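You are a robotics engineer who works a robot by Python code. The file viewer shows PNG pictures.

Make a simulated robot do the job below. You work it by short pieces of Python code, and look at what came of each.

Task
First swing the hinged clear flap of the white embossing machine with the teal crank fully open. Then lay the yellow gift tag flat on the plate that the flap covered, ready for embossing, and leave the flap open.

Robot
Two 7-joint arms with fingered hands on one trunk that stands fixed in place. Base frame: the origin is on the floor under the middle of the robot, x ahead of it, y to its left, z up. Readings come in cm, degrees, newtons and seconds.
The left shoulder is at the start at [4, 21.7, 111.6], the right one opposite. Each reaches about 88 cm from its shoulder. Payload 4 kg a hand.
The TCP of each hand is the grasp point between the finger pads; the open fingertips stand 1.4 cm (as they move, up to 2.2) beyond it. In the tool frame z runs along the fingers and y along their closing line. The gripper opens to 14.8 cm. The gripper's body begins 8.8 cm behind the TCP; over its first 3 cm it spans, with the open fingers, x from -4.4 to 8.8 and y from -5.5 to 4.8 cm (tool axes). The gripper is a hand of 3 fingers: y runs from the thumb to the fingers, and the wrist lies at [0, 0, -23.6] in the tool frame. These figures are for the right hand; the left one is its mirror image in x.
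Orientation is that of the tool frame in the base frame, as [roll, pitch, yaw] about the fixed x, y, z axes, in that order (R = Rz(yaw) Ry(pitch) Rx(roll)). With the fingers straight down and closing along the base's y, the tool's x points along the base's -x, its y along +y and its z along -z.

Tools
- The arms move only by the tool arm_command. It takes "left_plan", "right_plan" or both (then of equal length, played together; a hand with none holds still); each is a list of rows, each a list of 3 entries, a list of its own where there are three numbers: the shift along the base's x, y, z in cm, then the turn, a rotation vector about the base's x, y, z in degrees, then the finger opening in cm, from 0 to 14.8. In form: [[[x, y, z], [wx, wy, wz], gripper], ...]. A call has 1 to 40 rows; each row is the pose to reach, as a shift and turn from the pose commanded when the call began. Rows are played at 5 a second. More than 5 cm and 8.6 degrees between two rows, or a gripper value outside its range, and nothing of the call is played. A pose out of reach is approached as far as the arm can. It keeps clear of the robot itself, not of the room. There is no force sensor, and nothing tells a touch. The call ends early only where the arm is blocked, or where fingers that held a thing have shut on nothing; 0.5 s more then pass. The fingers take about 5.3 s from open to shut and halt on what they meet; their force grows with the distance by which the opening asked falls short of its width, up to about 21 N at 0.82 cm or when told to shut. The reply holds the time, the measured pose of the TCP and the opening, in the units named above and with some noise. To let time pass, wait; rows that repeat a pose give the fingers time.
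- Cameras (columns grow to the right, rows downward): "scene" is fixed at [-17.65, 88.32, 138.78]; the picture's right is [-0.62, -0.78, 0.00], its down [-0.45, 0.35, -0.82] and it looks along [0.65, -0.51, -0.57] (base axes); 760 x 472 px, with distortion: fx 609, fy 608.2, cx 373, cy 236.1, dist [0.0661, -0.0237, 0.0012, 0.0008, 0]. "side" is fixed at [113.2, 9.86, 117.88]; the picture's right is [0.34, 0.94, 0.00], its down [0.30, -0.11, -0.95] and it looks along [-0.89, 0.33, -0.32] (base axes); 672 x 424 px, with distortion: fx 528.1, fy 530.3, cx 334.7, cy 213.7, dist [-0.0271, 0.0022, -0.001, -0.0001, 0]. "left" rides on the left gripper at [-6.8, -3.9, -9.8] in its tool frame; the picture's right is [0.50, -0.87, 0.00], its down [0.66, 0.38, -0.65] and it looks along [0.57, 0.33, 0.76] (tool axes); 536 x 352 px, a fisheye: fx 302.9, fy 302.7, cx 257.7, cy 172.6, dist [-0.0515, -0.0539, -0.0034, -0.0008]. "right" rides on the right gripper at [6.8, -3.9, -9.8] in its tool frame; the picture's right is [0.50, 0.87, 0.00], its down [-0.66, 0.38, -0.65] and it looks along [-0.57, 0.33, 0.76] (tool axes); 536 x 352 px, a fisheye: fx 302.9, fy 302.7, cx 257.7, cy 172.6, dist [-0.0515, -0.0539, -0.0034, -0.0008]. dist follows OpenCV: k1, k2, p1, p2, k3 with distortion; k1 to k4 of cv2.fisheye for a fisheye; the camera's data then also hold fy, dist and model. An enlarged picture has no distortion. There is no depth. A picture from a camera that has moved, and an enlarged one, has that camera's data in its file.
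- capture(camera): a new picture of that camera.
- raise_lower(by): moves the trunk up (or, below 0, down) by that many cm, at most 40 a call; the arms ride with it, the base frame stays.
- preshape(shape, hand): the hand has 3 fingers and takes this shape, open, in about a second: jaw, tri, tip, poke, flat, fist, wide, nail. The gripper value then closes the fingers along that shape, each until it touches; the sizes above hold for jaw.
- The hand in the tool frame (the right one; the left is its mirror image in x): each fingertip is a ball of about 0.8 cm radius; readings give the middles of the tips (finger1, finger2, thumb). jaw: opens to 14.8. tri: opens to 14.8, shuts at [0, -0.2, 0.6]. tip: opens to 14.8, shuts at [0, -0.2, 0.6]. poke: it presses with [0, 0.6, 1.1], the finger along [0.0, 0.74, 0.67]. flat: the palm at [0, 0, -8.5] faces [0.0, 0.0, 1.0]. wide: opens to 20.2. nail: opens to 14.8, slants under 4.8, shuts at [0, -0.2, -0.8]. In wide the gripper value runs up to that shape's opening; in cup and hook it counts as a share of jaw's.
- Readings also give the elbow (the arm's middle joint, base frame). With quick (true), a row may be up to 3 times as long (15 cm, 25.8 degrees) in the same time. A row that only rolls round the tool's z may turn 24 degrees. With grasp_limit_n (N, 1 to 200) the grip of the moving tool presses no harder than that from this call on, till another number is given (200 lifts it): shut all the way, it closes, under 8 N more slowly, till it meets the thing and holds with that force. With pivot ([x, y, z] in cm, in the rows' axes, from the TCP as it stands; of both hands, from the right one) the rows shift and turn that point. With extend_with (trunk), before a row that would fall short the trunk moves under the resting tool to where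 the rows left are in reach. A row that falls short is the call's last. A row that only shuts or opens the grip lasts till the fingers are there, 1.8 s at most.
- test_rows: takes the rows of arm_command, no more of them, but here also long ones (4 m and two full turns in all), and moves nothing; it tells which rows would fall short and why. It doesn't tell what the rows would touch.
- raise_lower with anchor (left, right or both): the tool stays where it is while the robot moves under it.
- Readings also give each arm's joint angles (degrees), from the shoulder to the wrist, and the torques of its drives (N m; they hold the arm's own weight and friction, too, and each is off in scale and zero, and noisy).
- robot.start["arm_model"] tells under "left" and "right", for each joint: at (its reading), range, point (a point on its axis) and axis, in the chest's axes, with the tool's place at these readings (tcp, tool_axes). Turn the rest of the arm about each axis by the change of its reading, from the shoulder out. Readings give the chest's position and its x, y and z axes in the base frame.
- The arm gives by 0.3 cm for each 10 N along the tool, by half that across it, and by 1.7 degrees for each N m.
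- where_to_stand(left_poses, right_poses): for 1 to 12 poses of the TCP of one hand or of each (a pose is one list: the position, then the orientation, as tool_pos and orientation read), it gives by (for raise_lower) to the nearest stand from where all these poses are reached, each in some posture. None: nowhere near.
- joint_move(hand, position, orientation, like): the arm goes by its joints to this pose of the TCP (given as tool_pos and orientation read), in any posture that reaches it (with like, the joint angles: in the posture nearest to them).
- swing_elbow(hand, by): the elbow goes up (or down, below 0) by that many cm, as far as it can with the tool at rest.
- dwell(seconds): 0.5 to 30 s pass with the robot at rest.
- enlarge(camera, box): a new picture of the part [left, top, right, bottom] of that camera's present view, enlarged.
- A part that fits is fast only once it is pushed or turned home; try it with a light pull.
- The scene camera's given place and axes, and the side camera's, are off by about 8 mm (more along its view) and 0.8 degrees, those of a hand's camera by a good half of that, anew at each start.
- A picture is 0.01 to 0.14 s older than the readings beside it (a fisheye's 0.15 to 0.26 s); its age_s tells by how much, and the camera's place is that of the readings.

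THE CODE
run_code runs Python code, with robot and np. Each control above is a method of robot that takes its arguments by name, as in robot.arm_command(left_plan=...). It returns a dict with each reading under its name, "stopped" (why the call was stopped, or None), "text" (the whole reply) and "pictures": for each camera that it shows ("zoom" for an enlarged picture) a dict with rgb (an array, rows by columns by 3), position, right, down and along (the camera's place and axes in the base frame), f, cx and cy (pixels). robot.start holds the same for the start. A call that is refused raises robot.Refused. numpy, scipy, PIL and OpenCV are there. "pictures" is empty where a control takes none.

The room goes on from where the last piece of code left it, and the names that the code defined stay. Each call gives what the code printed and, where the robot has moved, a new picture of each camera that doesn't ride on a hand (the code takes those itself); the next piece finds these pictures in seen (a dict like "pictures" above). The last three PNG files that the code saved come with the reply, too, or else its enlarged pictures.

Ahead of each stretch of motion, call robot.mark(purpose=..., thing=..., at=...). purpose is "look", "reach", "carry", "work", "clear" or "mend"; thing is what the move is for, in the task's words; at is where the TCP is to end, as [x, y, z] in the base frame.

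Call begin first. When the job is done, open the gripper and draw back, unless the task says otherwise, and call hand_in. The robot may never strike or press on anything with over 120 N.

Request:
begin()

```text
The code runs in /workdir/runs/start0.
t: 0.0
left_tool_pos: [4.65, 50.29, 112.17]
left_orientation: [180.0, 0.0, 179.9]
left_gripper_width: 14.81
left_shape: jaw
left_fingertips: [[-7.09, 4.06, 0.61], [7.1, 4.14, 0.63], [0.03, -8.2, 0.6]]
left_joint angles: [125.2, 24.0, 45.6, 121.4, 10.4, 115.5, 71.9]
left_joint torques: [6.49, -4.93, -7.3, -2.15, 0.01, 0.05, -0.02]
left_elbow: [29.39, 38.55, 132.23]
right_tool_pos: [44.31, 8.96, 106.24]
right_orientation: [-180.0, -0.1, -180.0]
right_gripper_width: 14.79
right_shape: jaw
right_fingertips: [[7.08, 4.14, 0.6], [-7.15, 4.16, 0.55], [0.01, -8.17, 0.58]]
right_joint angles: [111.2, -0.9, -84.9, 79.9, -111.5, 121.1, 131.7]
right_joint torques: [17.41, 5.23, 6.44, -1.97, -0.04, 0.11, -0.13]
right_elbow: [37.68, -17.83, 124.9]
trunk travel left (down, up): [-28.6, 21.9]
chest position: [0.34, 0.26, 111.52]
chest axes: [[1.0, 0.0004, -0.0037], [-0.0004, 1.0, -0.002], [0.0037, 0.002, 1.0]]
at 0 s; pictures: scene, side
```

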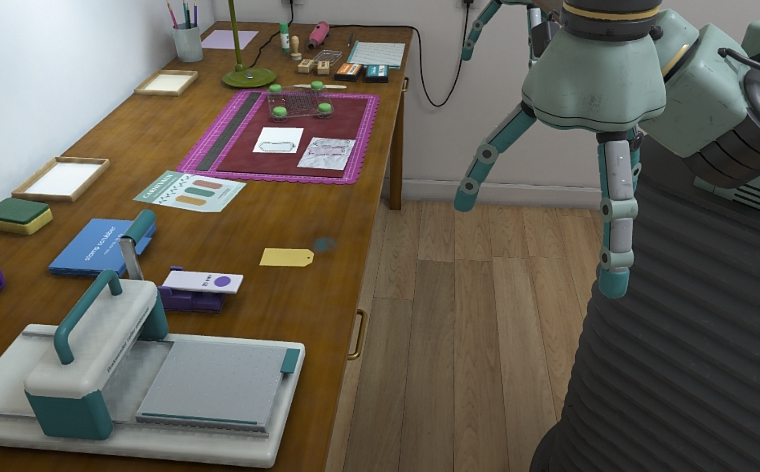

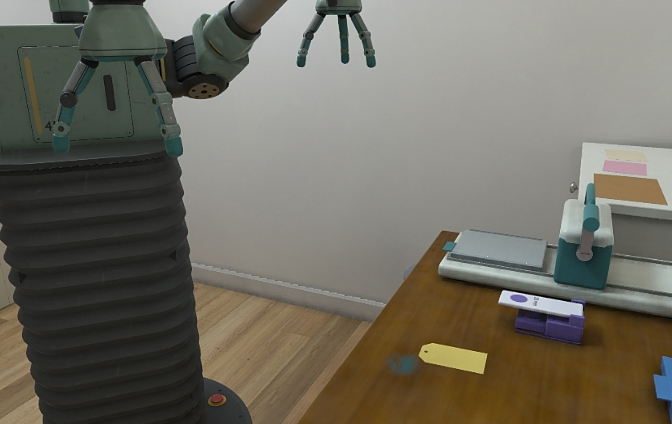

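```python
import numpy as np, cv2, pickle
from PIL import Image
S=robot.start
print(S.keys())
for k,v in S['pictures'].items():
    print(k,{a:b for a,b in v.items() if a!='rgb'})
print(S['arm_model'])
z1=robot.enlarge(camera='scene',box=[100,310,340,460])
z2=robot.enlarge(camera='side',box=[420,200,600,310])
z3=robot.enlarge(camera='side',box=[380,280,600,410])
for z in (z1,z2,z3): print(z['text'], {a:b for a,b in z['pictures']['zoom'].items() if a!='rgb'}, z['pictures']['zoom']['rgb'].shape)
```

```text
dict_keys(['stopped', 'text', 't', 'left_tool_pos', 'left_orientation', 'left_gripper_width', 'left_shape', 'left_fingertips', 'left_joint angles', 'left_joint torques', 'left_elbow', 'right_tool_pos', 'right_orientation', 'right_gripper_width', 'right_shape', 'right_fingertips', 'right_joint angles', 'right_joint torques', 'right_elbow', 'trunk travel left (down, up)', 'chest position', 'chest axes', 'pictures', 'arm_model'])
scene {'position': array([-17.65,  88.32, 138.78]), 'right': array([-0.6204, -0.7842,  0.    ]), 'down': array([-0.4455,  0.3525, -0.823 ]), 'along': array([ 0.6454, -0.5106, -0.5681]), 'f': 609.0, 'cx': 373.0, 'cy': 236.1, 'fy': 608.2, 'dist': array([ 0.0661, -0.0237,  0.0012,  0.0008,  0.    ]), 'model': 'radial', 'age_s': 0.094}
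right {'position': array([ 37.56,   5.19, 115.94]), 'right': array([-5.002e-01,  8.660e-01, -7.000e-04]), 'down': array([0.6555, 0.3792, 0.653 ]), 'along': array([ 0.5657,  0.3262, -0.7574]), 'f': 302.9, 'cx': 257.7, 'cy': 172.6, 'fy': 302.7, 'dist': array([-0.0515, -0.0539, -0.0034, -0.0008]), 'model': 'fisheye', 'age_s': 0.252}
left {'position': array([ 11.59,  46.47, 121.83]), 'right': array([-0.5005, -0.8657,  0.0009]), 'down': array([-0.6538,  0.3788,  0.6551]), 'along': array([-0.5675,  0.3273, -0.7556]), 'f': 302.9, 'cx': 257.7, 'cy': 172.6, 'fy': 302.7, 'dist': array([-0.0515, -0.0539, -0.0034, -0.0008]), 'model': 'fisheye', 'age_s': 0.206}
side {'position': array([113.2 ,   9.86, 117.88]), 'right': array([0.3447, 0.9387, 0.    ]), 'down': array([ 0.3018, -0.1108, -0.9469]), 'along': array([-0.8889,  0.3264, -0.3215]), 'f': 528.1, 'cx': 334.7, 'cy': 213.7, 'fy': 530.3, 'dist': array([-0.0271,  0.0022, -0.001 , -0.0001,  0.    ]), 'model': 'radial', 'age_s': 0.097}
{'left': {'at': [125.2, 24.05, 45.65, 121.38, 10.36, 115.46, 71.88], 'range': [[-66.0, 170.0], [-23.0, 147.0], [-147.0, 147.0], [2.0, 144.0], [-164.0, 164.0], [-164.0, 164.0], [-172.0, 172.0]], 'point': [[3.59, 14.42, 0.12], [3.59, 21.44, 0.14], [11.75, 25.89, 5.94], [28.84, 38.24, 20.7], [21.43, 43.37, 23.29], [3.74, 49.89, 24.57], [3.78, 49.91, 19.07]], 'axis': [[0.0, -1.0, -0.002], [-0.5794, -0.0016, 0.815], [-0.7443, -0.4064, -0.5299], [-0.1821, -0.6399, 0.7466], [0.9361, -0.3452, -0.0675], [0.2662, -0.8246, 0.4991], [-0.0062, -0.0033, 1.0]], 'slides': [False, False, False, False, False, False, False], 'tcp': [3.89, 49.97, 1.0], 'tool_axes': [[-1.0, 0.0, -0.0062], [-0.0001, 1.0, 0.0033], [0.0062, 0.0033, -1.0]]}, 'right': {'at': [111.21, -0.95, -84.9, 79.89, -111.47, 121.11, 131.71], 'range': [[-66.0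, 170.0], [-23.0, 147.0], [-147.0, 147.0], [2.0, 144.0], [-164.0, 164.0], [-164.0, 164.0], [-172.0, 172.0]], 'point': [[3.59, -14.86, 0.07], [3.59, -21.88, 0.05], [13.79, -21.7, 4.05], [37.44, -18.31, 13.63], [41.26, -10.05, 15.92], [43.46, 8.52, 18.6], [43.49, 8.54, 13.1]], 'axis': [[0.0, -1.0, -0.002], [0.3652, 0.0018, -0.9309], [0.9308, 0.0158, 0.3651], [-0.3623, -0.0908, 0.9276], [0.1164, 0.9831, 0.1417], [-0.5722, 0.6488, -0.5016], [0.0067, 0.0037, -1.0]], 'slides': [False, False, False, False, False, False, False], 'tcp': [43.61, 8.61, -4.97], 'tool_axes': [[-1.0, 0.0009, -0.0067], [0.0008, 1.0, 0.0037], [0.0067, 0.0037, -1.0]]}}
3.17 times; it has an f, cx and cy of its own {'position': array([-17.65,  88.32, 138.78]), 'right': array([-0.6204, -0.7842,  0.    ]), 'down': array([-0.4455,  0.3525, -0.823 ]), 'along': array([ 0.6454, -0.5106, -0.5681]), 'f': 1930.3, 'cx': 859.4, 'cy': -231.2, 'age_s': 0.094} (473, 760, 3)
3.69 times; it has an f, cx and cy of its own {'position': array([113.2 ,   9.86, 117.88]), 'right': array([0.3447, 0.9387, 0.    ]), 'down': array([ 0.3018, -0.1108, -0.9469]), 'along': array([-0.8889,  0.3264, -0.3215]), 'f': 1947.9, 'cx': -314.8, 'cy': 57.7, 'age_s': 0.097} (422, 672, 3)
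3.01 times; it has an f, cx and cy of its own {'position': array([113.2 ,   9.86, 117.88]), 'right': array([0.3447, 0.9387, 0.    ]), 'down': array([ 0.3018, -0.1108, -0.9469]), 'along': array([-0.8889,  0.3264, -0.3215]), 'f': 1591.6, 'cx': -136.8, 'cy': -186.8, 'age_s': 0.097} (422, 672, 3)
at 0 s; pictures: 002_zoom.png, 003_zoom.png, 004_zoom.png
```

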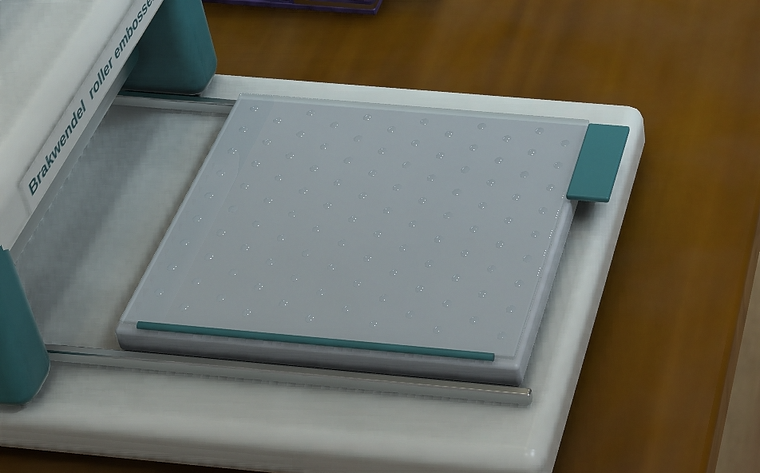

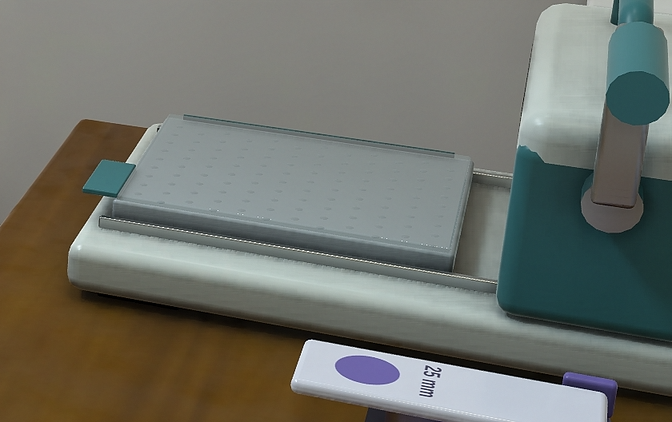

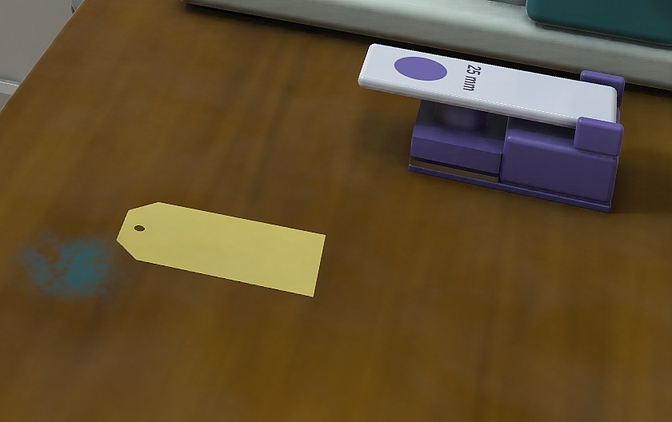

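```python
def save(p,name,scale=1):
    im=Image.fromarray(p['rgb'] if isinstance(p,dict) else p)
    if scale!=1: im=im.resize((int(im.width*scale),int(im.height*scale)),Image.LANCZOS)
    im.save(name)
def zoom(cam,box):
    return robot.enlarge(camera=cam,box=box)['pictures']['zoom']
Z1,Z2,Z3=[z['pictures']['zoom'] for z in (z1,z2,z3)]
Z4=zoom('scene',[230,220,350,295])
Z5=zoom('scene',[230,325,350,400])
Z6=zoom('side',[425,215,525,278])
save(Z4,'a.png');save(Z5,'b.png');save(Z6,'c.png')
```

```text
at 0 s; pictures: a.png, b.png, c.png
```

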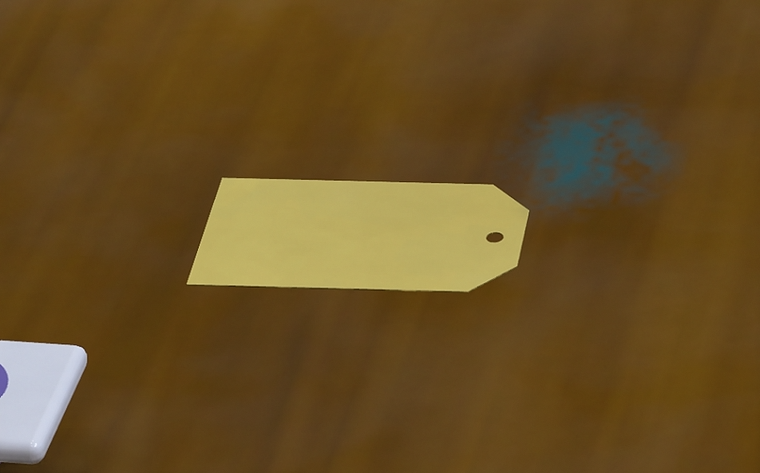

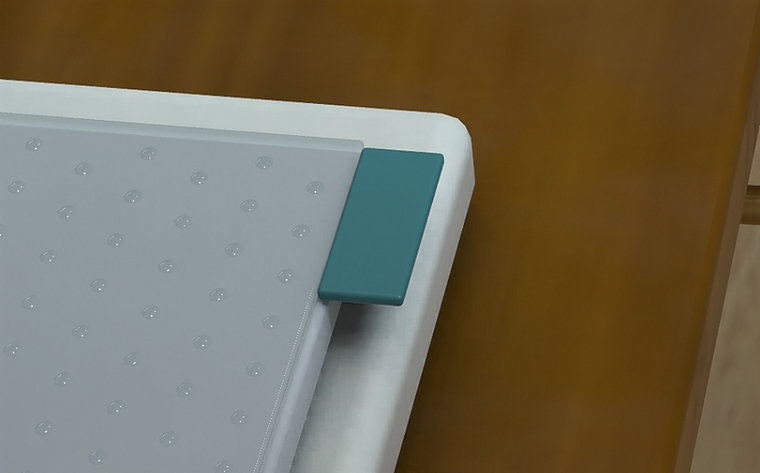

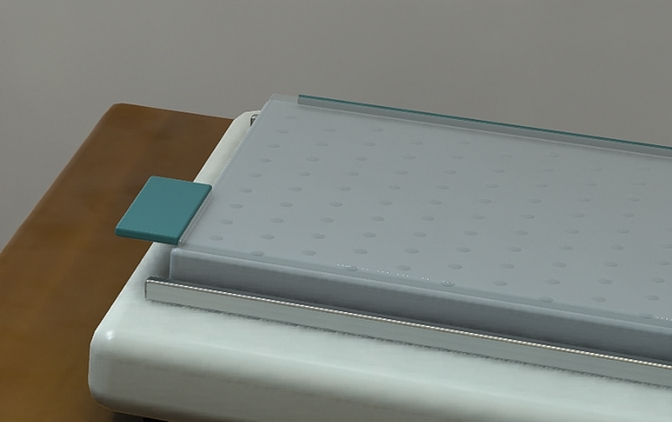

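```python
save(S['pictures']['left'],'a.png',1.5);save(S['pictures']['right'],'b.png',1.5)
Z7=zoom('side',[400,325,505,391]);save(Z7,'c.png')
```

```text
at 0 s; pictures: a.png, b.png, c.png
```

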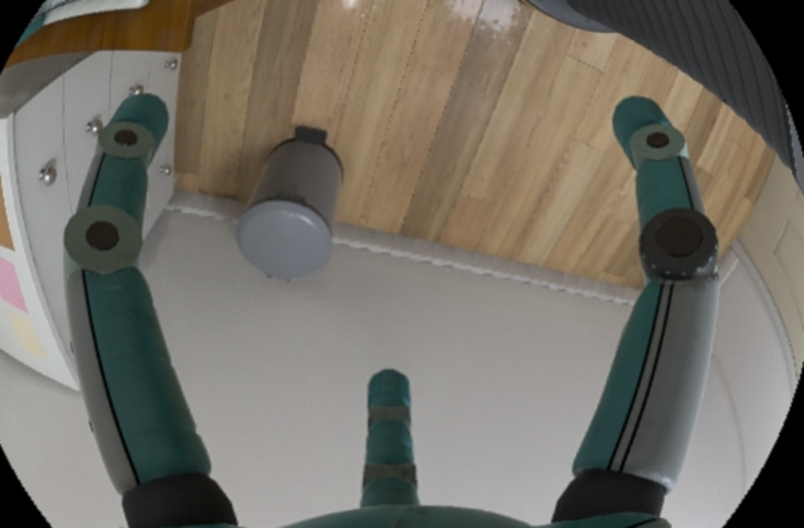

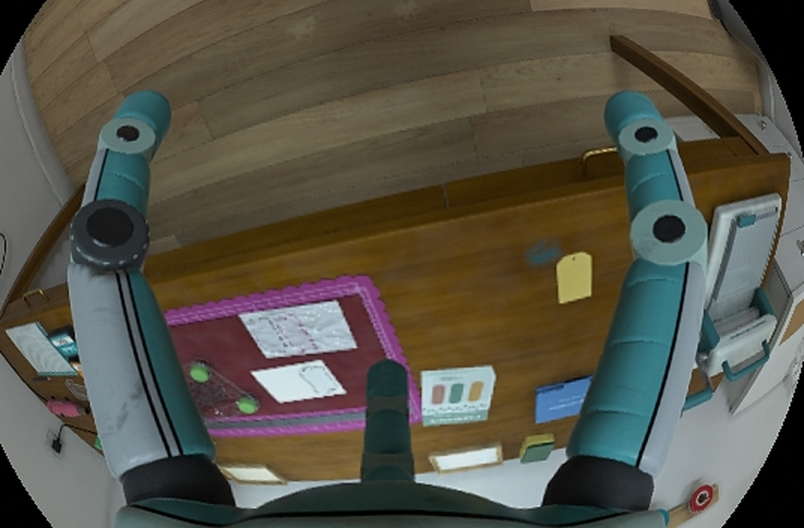

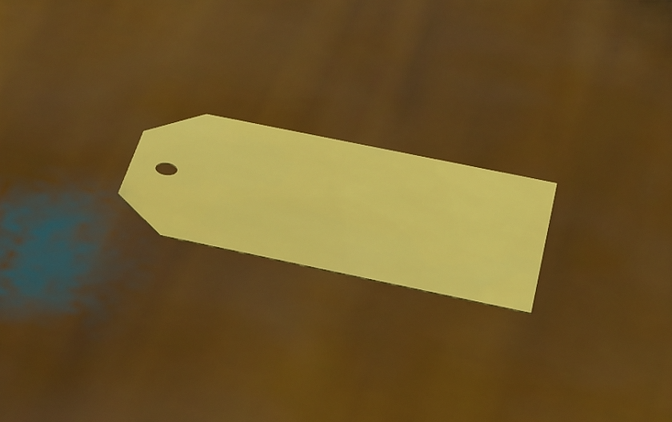

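```python
from scipy.spatial.transform import Rotation as Rot
from scipy.optimize import least_squares
np.set_printoptions(precision=2,suppress=True)
def ray(p,uv):
    fy=p.get('fy',p['f'])
    K=np.array([[p['f'],0,p['cx']],[0,fy,p['cy']],[0,0,1]])
    pt=np.array([[uv]],float)
    m=p.get('model')
    if m=='fisheye': x,y=cv2.fisheye.undistortPoints(pt,K,np.array(p['dist'],float))[0,0]
    elif m is not None: x,y=cv2.undistortPoints(pt,K,np.array(p['dist'],float))[0,0]
    else: x,y=(uv[0]-p['cx'])/p['f'],(uv[1]-p['cy'])/fy
    d=x*np.array(p['right'])+y*np.array(p['down'])+np.array(p['along'])
    return np.array(p['position'],float),d/np.linalg.norm(d)
def proj(p,P):
    P=np.atleast_2d(np.array(P,float))
    q=(P-p['position'])@np.array([p['right'],p['down'],p['along']]).T
    fy=p.get('fy',p['f']);K=np.array([[p['f'],0,p['cx']],[0,fy,p['cy']],[0,0,1]])
    m=p.get('model')
    if m=='fisheye': o=cv2.fisheye.projectPoints(q[None],np.zeros(3),np.zeros(3),K,np.array(p['dist'],float))[0][0]
    elif m is not None: o=cv2.projectPoints(q,np.zeros(3),np.zeros(3),K,np.array(p['dist'],float))[0][:,0]
    else: o=np.c_[q[:,0]/q[:,2]*p['f']+p['cx'],q[:,1]/q[:,2]*fy+p['cy']]
    return o
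def tri(*obs):
    A=np.zeros((3,3));b=np.zeros(3);rs=[ray(p,uv) for p,uv in obs]
    for o,d in rs:
        M=np.eye(3)-np.outer(d,d);A+=M;b+=M@o
    X=np.linalg.solve(A,b)
    return X,[round(float(np.linalg.norm(np.cross(X-o,d))),2) for o,d in rs]
def onz(p,uv,z):
    o,d=ray(p,uv);return o+d*(z-o[2])/d[2]
pairs={
'tagA':[(Z4,(222,178)),(Z7,(532,312))],
'tagB':[(Z4,(187,284)),(Z7,(557,183.5))],
'tagC':[(Z4,(469,291)),(Z7,(207,114))],
'tagD':[(Z4,(517.5,265.5)),(Z7,(144,131))],
'tagE':[(Z4,(529,210.5)),(Z7,(118.5,193))],
'tagF':[(Z4,(493,184.5)),(Z7,(160,235))],
'hole':[(Z4,(495,237)),(Z7,(166,169))],
'tab_out_free':[(Z5,(444,154)),(Z6,(116,229))],
'tab_in_free':[(Z5,(363,149)),(Z6,(180,237))],
'tab_in_h':[(Z5,(318,293)),(Z6,(212,185))],
'tab_out_h':[(Z5,(403,299)),(Z6,(152,176))],
'hinge_near':[(Z1,(494,354)),(Z6,(299,96))],
'hinge_far':[(Z1,(137,324)),(Z2,(455,153))],
'flap_far_free':[(Z1,(239,94)),(Z2,(458,247))],
'rail':[(Z1,(532,389)),(Z6,(251,115))],
}
P={}
for k,v in pairs.items():
    X,e=tri(*v);P[k]=X;print(k,X,e)
print(proj(S['pictures']['right'],[P[k] for k in P])*1.5)
```

```text
tagA [63.92 48.8  75.08] [0.31, 0.31]
tagB [60.16 52.08 75.1 ] [0.32, 0.32]
tagC [54.99 46.23 75.13] [0.28, 0.28]
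tagD [55.12 44.53 75.13] [0.26, 0.26]
tagE [57.07 42.82 75.1 ] [0.24, 0.24]
tagF [58.78 42.91 75.08] [0.24, 0.24]
hole [56.62 44.27 75.11] [0.25, 0.25]
tab_out_free [34.49 59.85 79.96] [0.3, 0.3]
tab_in_free [35.68 61.14 79.99] [0.32, 0.32]
tab_in_h [32.74 64.03 80.02] [0.33, 0.33]
tab_out_h [31.52 62.78 80.03] [0.34, 0.34]
hinge_near [27.62 70.31 80.14] [0.38, 0.38]
hinge_far [37.47 80.24 80.07] [0.51, 0.51]
flap_far_free [46.97 72.14 79.96] [0.6, 0.6]
rail [26.14 69.67 79.08] [0.37, 0.37]
[[560.69 309.33]
 [592.66 300.52]
 [592.84 261.49]
 [584.39 257.15]
 [565.99 261.98]
 [557.75 270.75]
 [575.41 263.94]
 [744.49 223.91]
 [742.63 233.73]
 [757.73 229.02]
 [759.77 219.65]
 [780.41 225.55]
 [762.51 287.62]
 [718.93 309.11]
 [780.71 213.45]]
at 0 s; pictures: none, as the robot has not moved
```

```python
H1=zoom('side',[20,50,220,176]);H2=zoom('side',[275,0,395,76]);H3=zoom('scene',[420,130,700,305])
save(H1,'a.png',1.5);save(H2,'b.png',1.5);save(H3,'c.png',1.5)
def Rof(o): return Rot.from_euler('xyz',o,degrees=True).as_matrix()
def tips(r,h='left'):
    return np.array(r[h+'_tool_pos'])+np.array(r[h+'_fingertips'])@Rof(r[h+'_orientation']).T
print(proj(H1,tips(S,'right'))*1.5);print(proj(H2,tips(S))*1.5);print(proj(H3,tips(S))*1.5)
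print(proj(S['pictures']['scene'],tips(S,'right')))
```

```text
[[741.77 395.16]
 [780.5  492.46]
 [219.91 471.99]]
[[779.6  558.51]
 [574.12 530.23]
 [212.71 552.18]]
[[224.77 302.15]
 [817.04 644.23]
 [861.11 253.19]]
[[538.4   79.3 ]
 [469.99  55.45]
 [552.74  50.95]]
at 0 s; pictures: a.png, b.png, c.png
```

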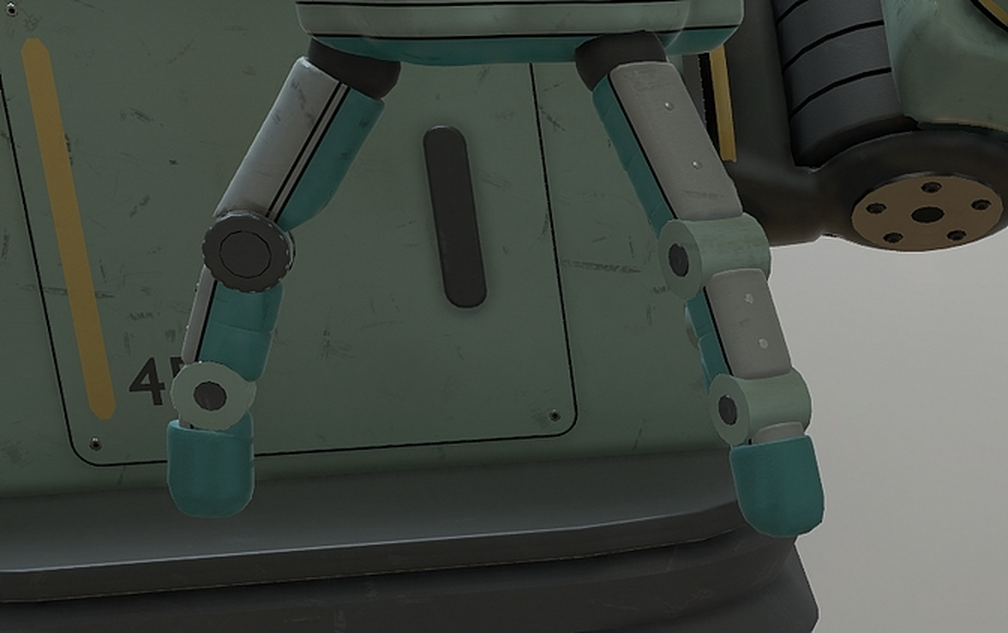

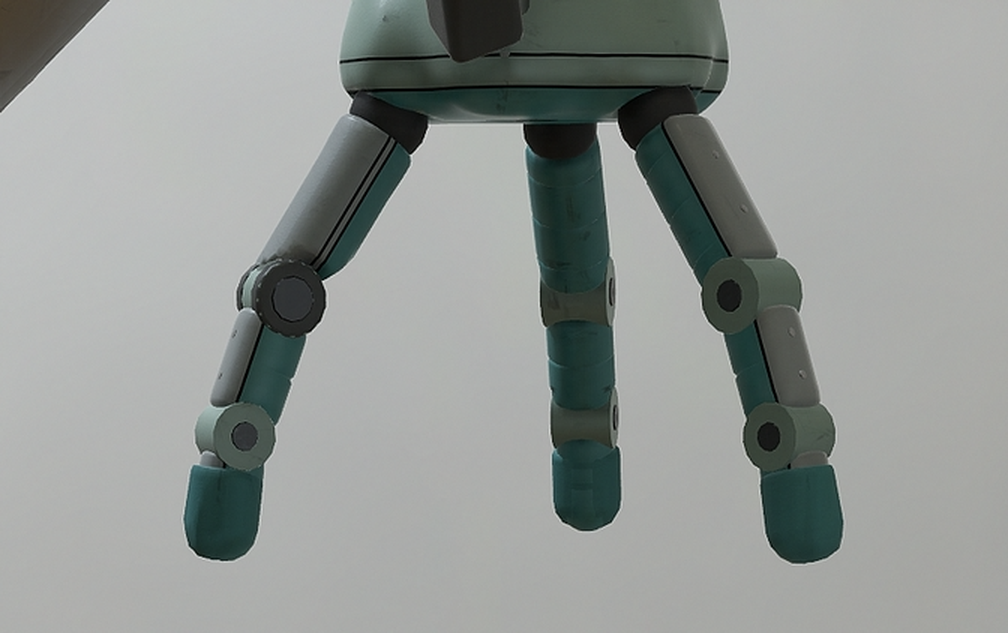

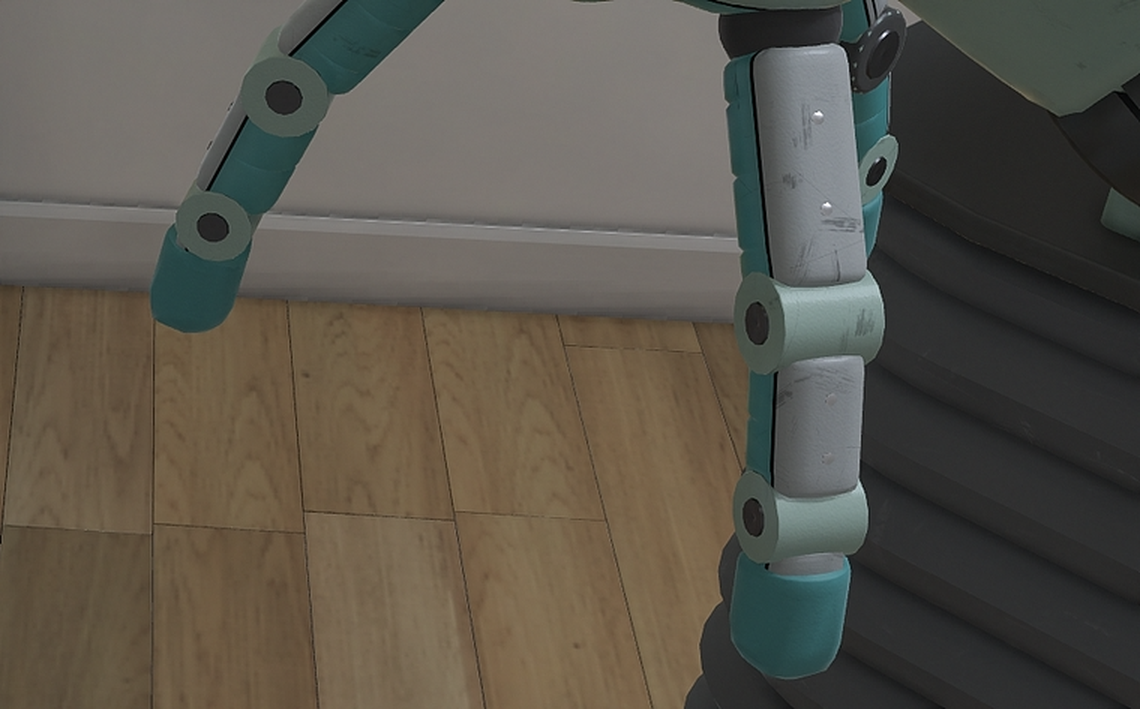

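```python
R1=zoom('right',[340,155,430,215]);R2=zoom('right',[450,115,536,200]);
M1=zoom('scene',[200,395,320,470])
save(R1,'a.png',2);save(R2,'b.png',2);save(M1,'c.png',1)
for p in (R1,R2): print({a:b for a,b in p.items() if a!='rgb'},p['rgb'].shape)
```

```text
{'position': array([ 37.56,   5.19, 115.94]), 'right': array([-0.5 ,  0.87, -0.  ]), 'down': array([0.66, 0.38, 0.65]), 'along': array([ 0.57,  0.33, -0.76]), 'f': 1387.6, 'cx': -388.7, 'cy': 200.7, 'age_s': 0.252} (536, 536, 3)
{'position': array([ 37.56,   5.19, 115.94]), 'right': array([-0.5 ,  0.87, -0.  ]), 'down': array([0.66, 0.38, 0.65]), 'along': array([ 0.57,  0.33, -0.76]), 'f': 453.5, 'cx': -349.9, 'cy': 319.1, 'age_s': 0.252} (536, 536, 3)
at 0 s; pictures: a.png, b.png, c.png
```

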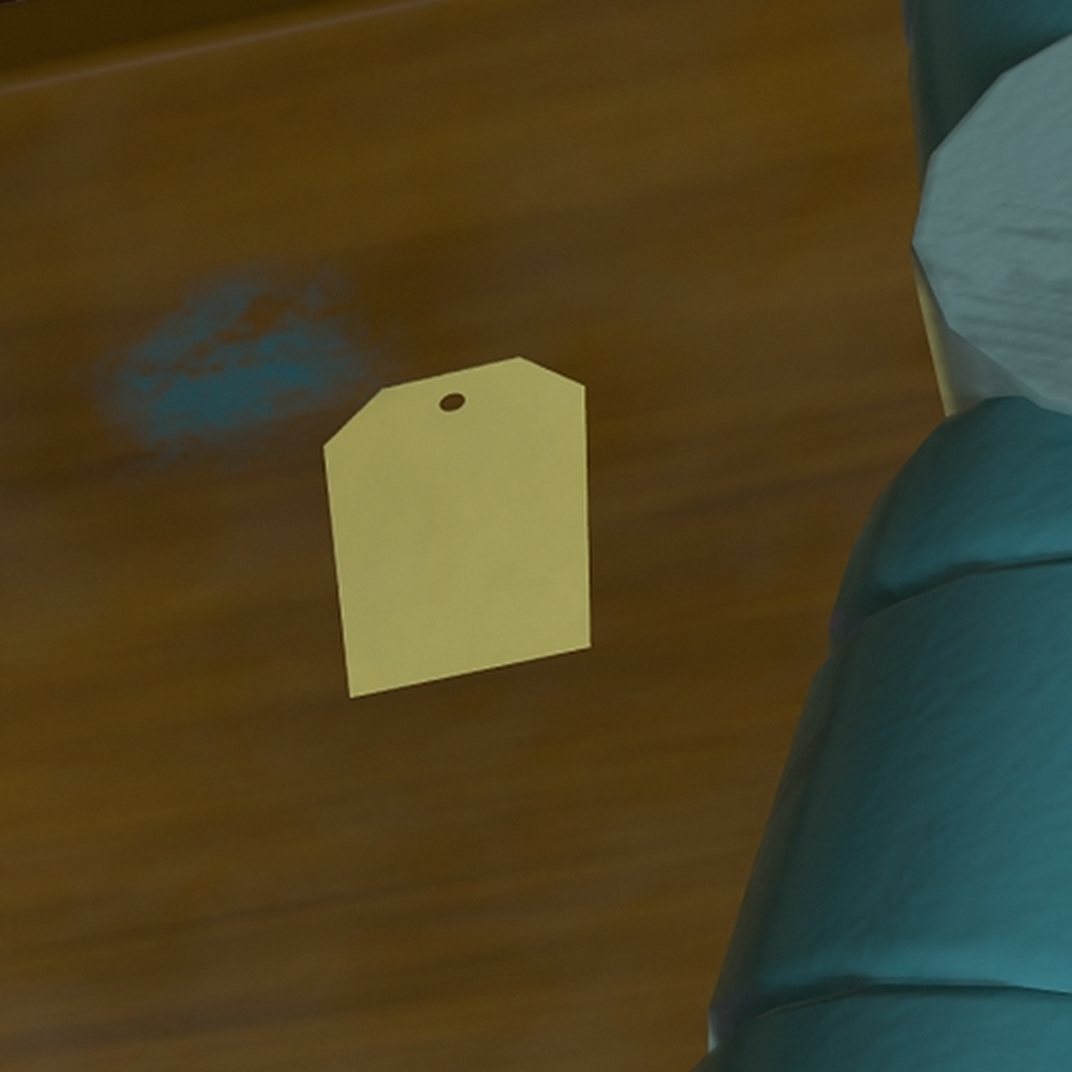

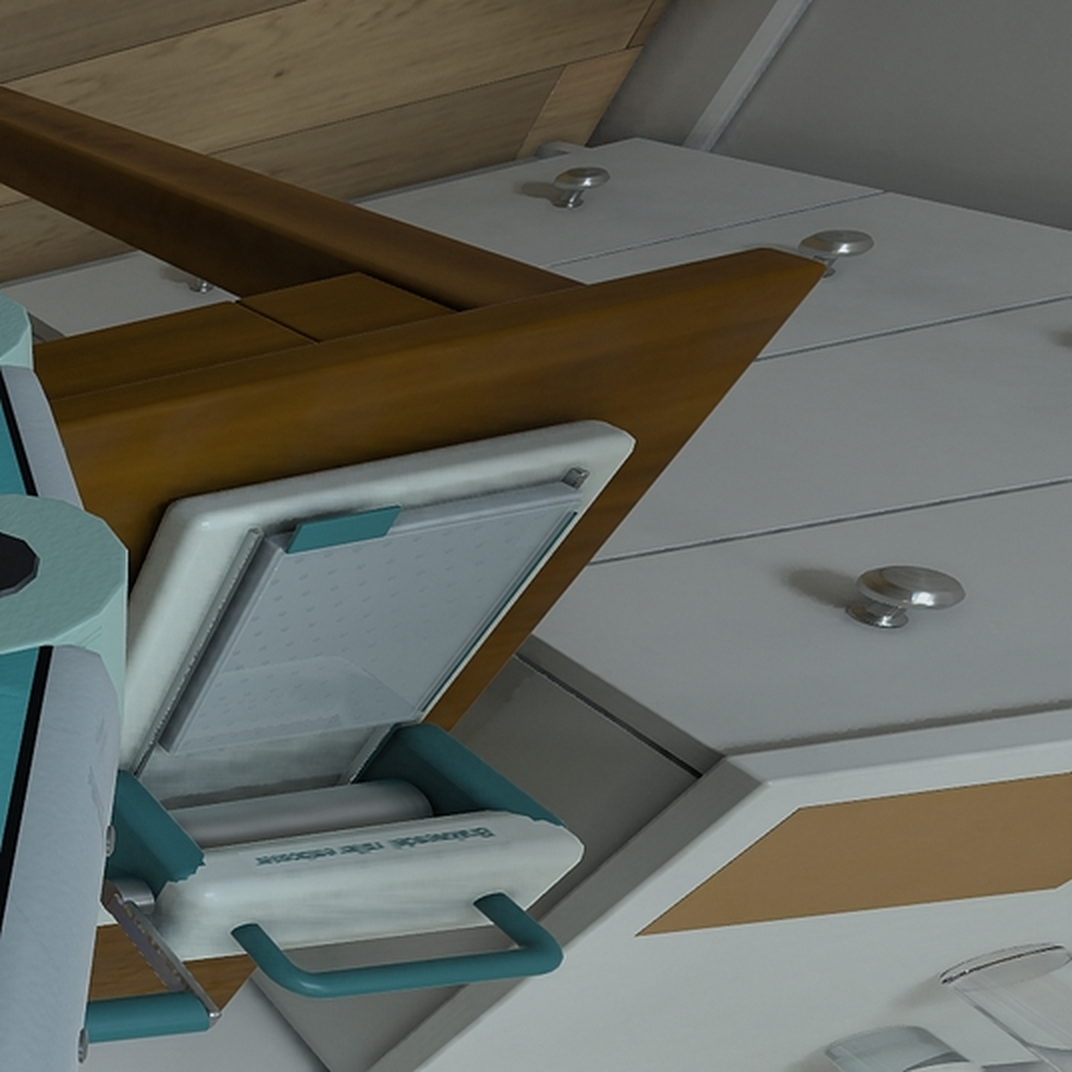

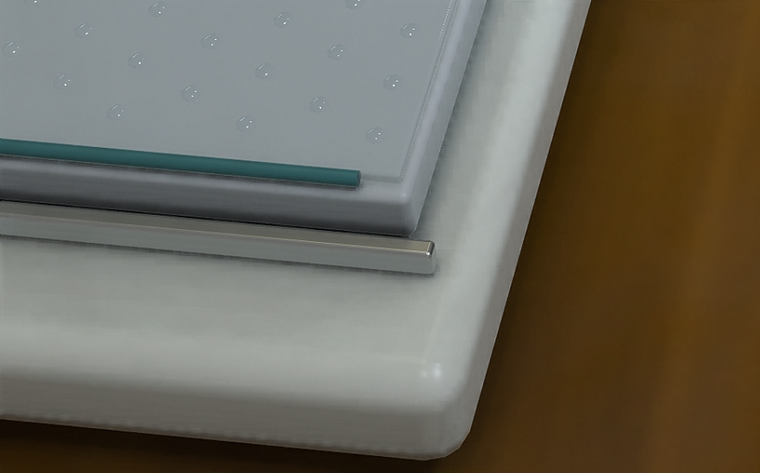

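```python
CAMS=['scene','side','right','left']
OFF={c:np.zeros(6) for c in CAMS}
def cor(c,p,off=None):
    o=OFF[c] if off is None else off
    A=np.array([p['right'],p['down'],p['along']]).T
    q=dict(p);B=A@Rot.from_rotvec(np.radians(o[3:])).as_matrix()
    q['position']=np.array(p['position'])+A@o[:3];q['right'],q['down'],q['along']=B.T
    return q
def sc(uv,s): return ((uv[0]+.5)/s-.5,(uv[1]+.5)/s-.5)
OBS=[];KN=[]
for k,v in pairs.items():
    if k in('rail','flap_far_free','hinge_far'): w=0.12
    else: w=0.05
    OBS+= [('scene',v[0][0],v[0][1],k,w),('side',v[1][0],v[1][1],k,w)]
for k,uv in dict(tagA=(351,698),tagB=(591,647),tagC=(585,386),tagD=(520,357),tagE=(383,389),tagF=(324,446),hole=(452,402)).items(): OBS.append(('right',R1,sc(uv,2),k,0.1))
for k,uv in dict(tab_out_free=(301,523),tab_in_free=(286,553),tab_in_h=(385,535),tab_out_h=(401,507)).items(): OBS.append(('right',R2,sc(uv,2),k,0.15))
tr,tl=tips(S,'right'),tips(S)
KN=[('side',H1,sc((211,476),1.5),tr[2],.1),('side',H1,sc((779,494),1.5),tr[1],.1),
('side',H2,sc((222,523),1.5),tl[2],.1),('side',H2,sc((587,497),1.5),tl[1],.1),('side',H2,sc((803,524),1.5),tl[0],.1),
('scene',H3,sc((194,292),1.5),tl[0],.1),('scene',H3,sc((787,622),1.5),tl[1],.1)]
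def rres(p,uv,X):
    o,d=ray(p,uv);e=(X-o)-d*np.dot(X-o,d)
    return e
def BA(verbose=True):
    names=sorted({o[3] for o in OBS})
    for n in names:
        if n not in P: P[n]=tri(*[(cor(o[0],o[1]),o[2]) for o in OBS if o[3]==n])[0]
    x0=np.r_[np.concatenate([OFF[c] for c in CAMS]),np.concatenate([P[n] for n in names])]
    def f(x):
        off={c:x[6*i:6*i+6] for i,c in enumerate(CAMS)};X=dict(zip(names,x[24:].reshape(-1,3)))
        r=[]
        for c in CAMS:
            s=1 if c in('scene','side') else .6
            r.append(off[c]/(s*np.array([.5,.5,.8,.5,.5,.5])))
        for c,p,uv,n,w in OBS: r.append(rres(cor(c,p,off[c]),uv,X[n])/w)
        for c,p,uv,Y,w in KN: r.append(rres(cor(c,p,off[c]),uv,Y)/w)
        zt=[X[n][2] for n in names if n.startswith('tag')];r.append((np.array(zt)-np.mean(zt))/0.03)
        return np.concatenate(r)
    s=least_squares(f,x0)
    for i,c in enumerate(CAMS): OFF[c]=s.x[6*i:6*i+6]
    sd=np.sqrt(np.diag(np.linalg.inv(s.jac.T@s.jac)))[24:].reshape(-1,3)
    for n,X,d in zip(names,s.x[24:].reshape(-1,3),sd):
        P[n]=X
        if verbose: print(n,X,d)
    print('cost',s.cost,OFF)
BA()
H4=zoom('scene',[420,10,540,85]);save(H4,'a.png');print(proj(cor('scene',H4),tr))
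E1=zoom('scene',[200,180,560,472]);save(E1,'b.png',1.5)
E2=zoom('side',[270,215,600,424]);save(E2,'c.png',1.5)
```

```text
flap_far_free [46.69 71.58 79.54] [0.23 0.25 0.19]
hinge_far [37.24 79.7  79.53] [0.22 0.25 0.19]
hinge_near [27.43 69.77 79.54] [0.17 0.19 0.14]
hole [56.15 43.84 74.93] [0.2  0.19 0.17]
rail [25.94 69.14 78.47] [0.21 0.21 0.17]
tab_in_free [35.46 60.59 79.52] [0.17 0.18 0.13]
tab_in_h [32.53 63.49 79.52] [0.17 0.18 0.13]
tab_out_free [34.26 59.31 79.49] [0.17 0.17 0.13]
tab_out_h [31.32 62.24 79.52] [0.17 0.18 0.13]
tagA [63.41 48.34 74.93] [0.21 0.21 0.17]
tagB [59.69 51.61 74.92] [0.2  0.21 0.17]
tagC [54.54 45.78 74.93] [0.2  0.19 0.17]
tagD [54.65 44.1  74.93] [0.2  0.18 0.17]
tagE [56.59 42.4  74.93] [0.2  0.18 0.17]
tagF [58.28 42.49 74.93] [0.2  0.19 0.17]
cost 8.591021479814092 {'scene': array([ 0.54,  0.11, -0.28, -0.1 , -0.06,  0.45]), 'side': array([-0.18, -0.37,  1.26, -0.4 , -0.25,  0.54]), 'right': array([-0.14,  0.03, -0.6 , -0.  ,  0.07,  0.09]), 'left': array([ 0., -0., -0.,  0.,  0., -0.])}
[[717.87 419.54]
 [290.77 271.29]
 [806.74 243.04]]
at 0 s; pictures: a.png, b.png, c.png
```

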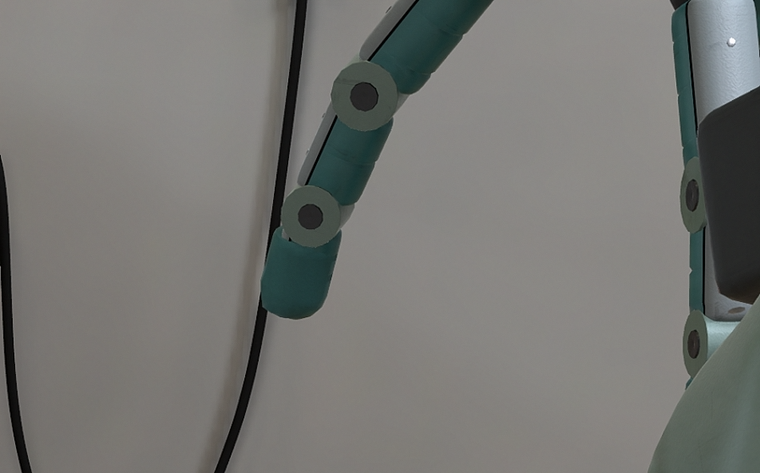

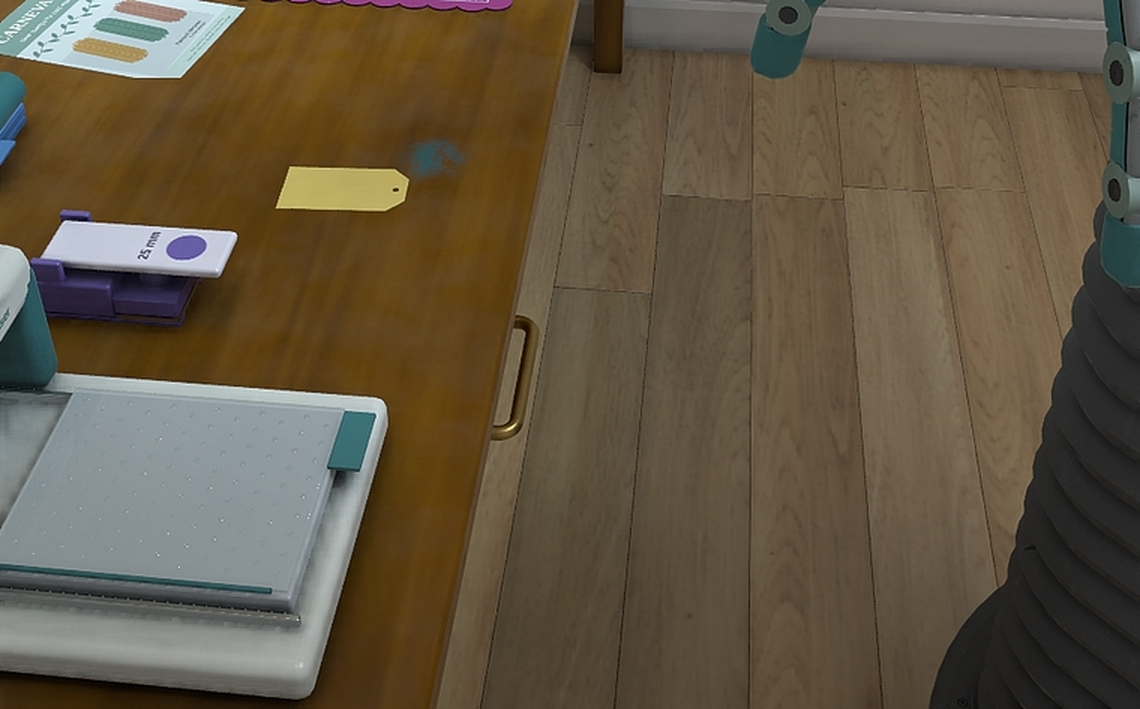

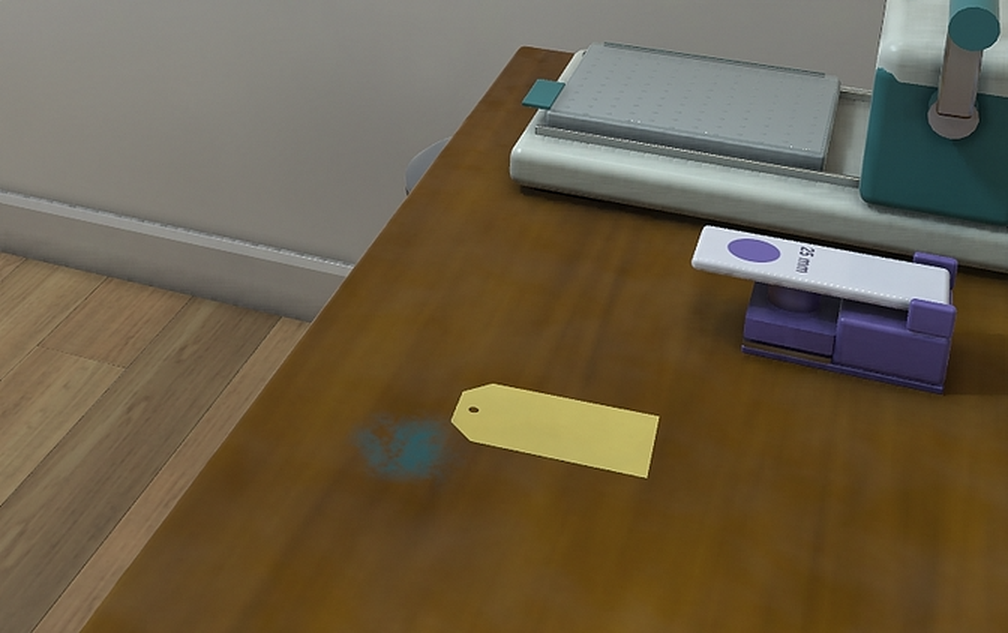

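```python
KN.append(('scene',H4,(296,285),tr[1],.1));BA()
ZT=P['tagA'][2]
e=[onz(cor('side',E2),sc(uv,1.5),ZT-0.1) for uv in [(83,631),(356,266),(519,48)]]
print(e, np.degrees(np.arctan2(*(e[0]-e[2])[[1,0]])))
print([onz(cor('scene',E1),sc(uv,1.5),ZT-0.1) for uv in [(430,708),(577,3)]])
print([onz(cor('right',R1),sc(uv,2),ZT-0.1) for uv in [(0,93),(420,2)]])
u=P['hinge_far']-P['hinge_near'];print(np.degrees(np.arctan2(u[1],u[0])))
zf=P['tab_in_free'][2]
for c,p,a,b in [('scene',Z1,(494,356),(137,326)),('scene',Z1,(588,120),(239,94)),('side',Z2,(184,115),(455,153))]:
    d=onz(cor(c,p),b,zf)-onz(cor(c,p),a,zf);print(np.degrees(np.arctan2(d[1],d[0])),np.linalg.norm(d))
Z8=zoom('side',[432,230,492,280]);save(Z8,'a.png',2);print(Z8['rgb'].shape,Z8['f'])
R3=zoom('right',[485,135,515,160]);save(R3,'b.png',2);print(R3['f'])
```

```text
flap_far_free [46.7  71.66 79.57] [0.23 0.22 0.18]
hinge_far [37.21 79.79 79.53] [0.22 0.23 0.19]
hinge_near [27.43 69.82 79.54] [0.17 0.18 0.13]
hole [56.28 43.84 75.02] [0.18 0.15 0.14]
rail [25.94 69.18 78.48] [0.21 0.2  0.16]
tab_in_free [35.51 60.62 79.55] [0.17 0.16 0.12]
tab_in_h [32.56 63.52 79.54] [0.17 0.16 0.12]
tab_out_free [34.31 59.33 79.52] [0.17 0.16 0.12]
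tab_out_h [31.35 62.27 79.54] [0.17 0.16 0.12]
tagA [63.54 48.35 75.02] [0.19 0.16 0.14]
tagB [59.8  51.63 75.01] [0.19 0.17 0.14]
tagC [54.67 45.78 75.02] [0.18 0.15 0.14]
tagD [54.78 44.1  75.02] [0.18 0.15 0.14]
tagE [56.73 42.4  75.02] [0.18 0.15 0.14]
tagF [58.42 42.49 75.02] [0.18 0.15 0.14]
cost 9.75284326562999 {'scene': array([ 0.45,  0.29, -0.52,  0.09, -0.04,  0.28]), 'side': array([-0.11, -0.44,  1.19, -0.44, -0.27,  0.48]), 'right': array([-0.23,  0.11, -0.69, -0.1 ,  0.05,  0.01]), 'left': array([ 0., -0.,  0., -0., -0.,  0.])}
[array([63.81, 22.64, 74.92]), array([41.63, 44.73, 74.92]), array([15.77, 70.48, 74.92])] -44.886176877251465
[array([19.94, 65.91, 74.92]), array([69.4 , 16.33, 74.92])]
[array([55.09, 31.3 , 74.92]), array([49.88, 36.44, 74.92])]
45.52818630776893
45.55236178635168 13.964372580301495
45.41178528584402 15.506808505616622
45.11590483079755 13.95656517169185
(422, 672, 3) 4459.5
1523.5
at 0 s; pictures: a.png, b.png
```

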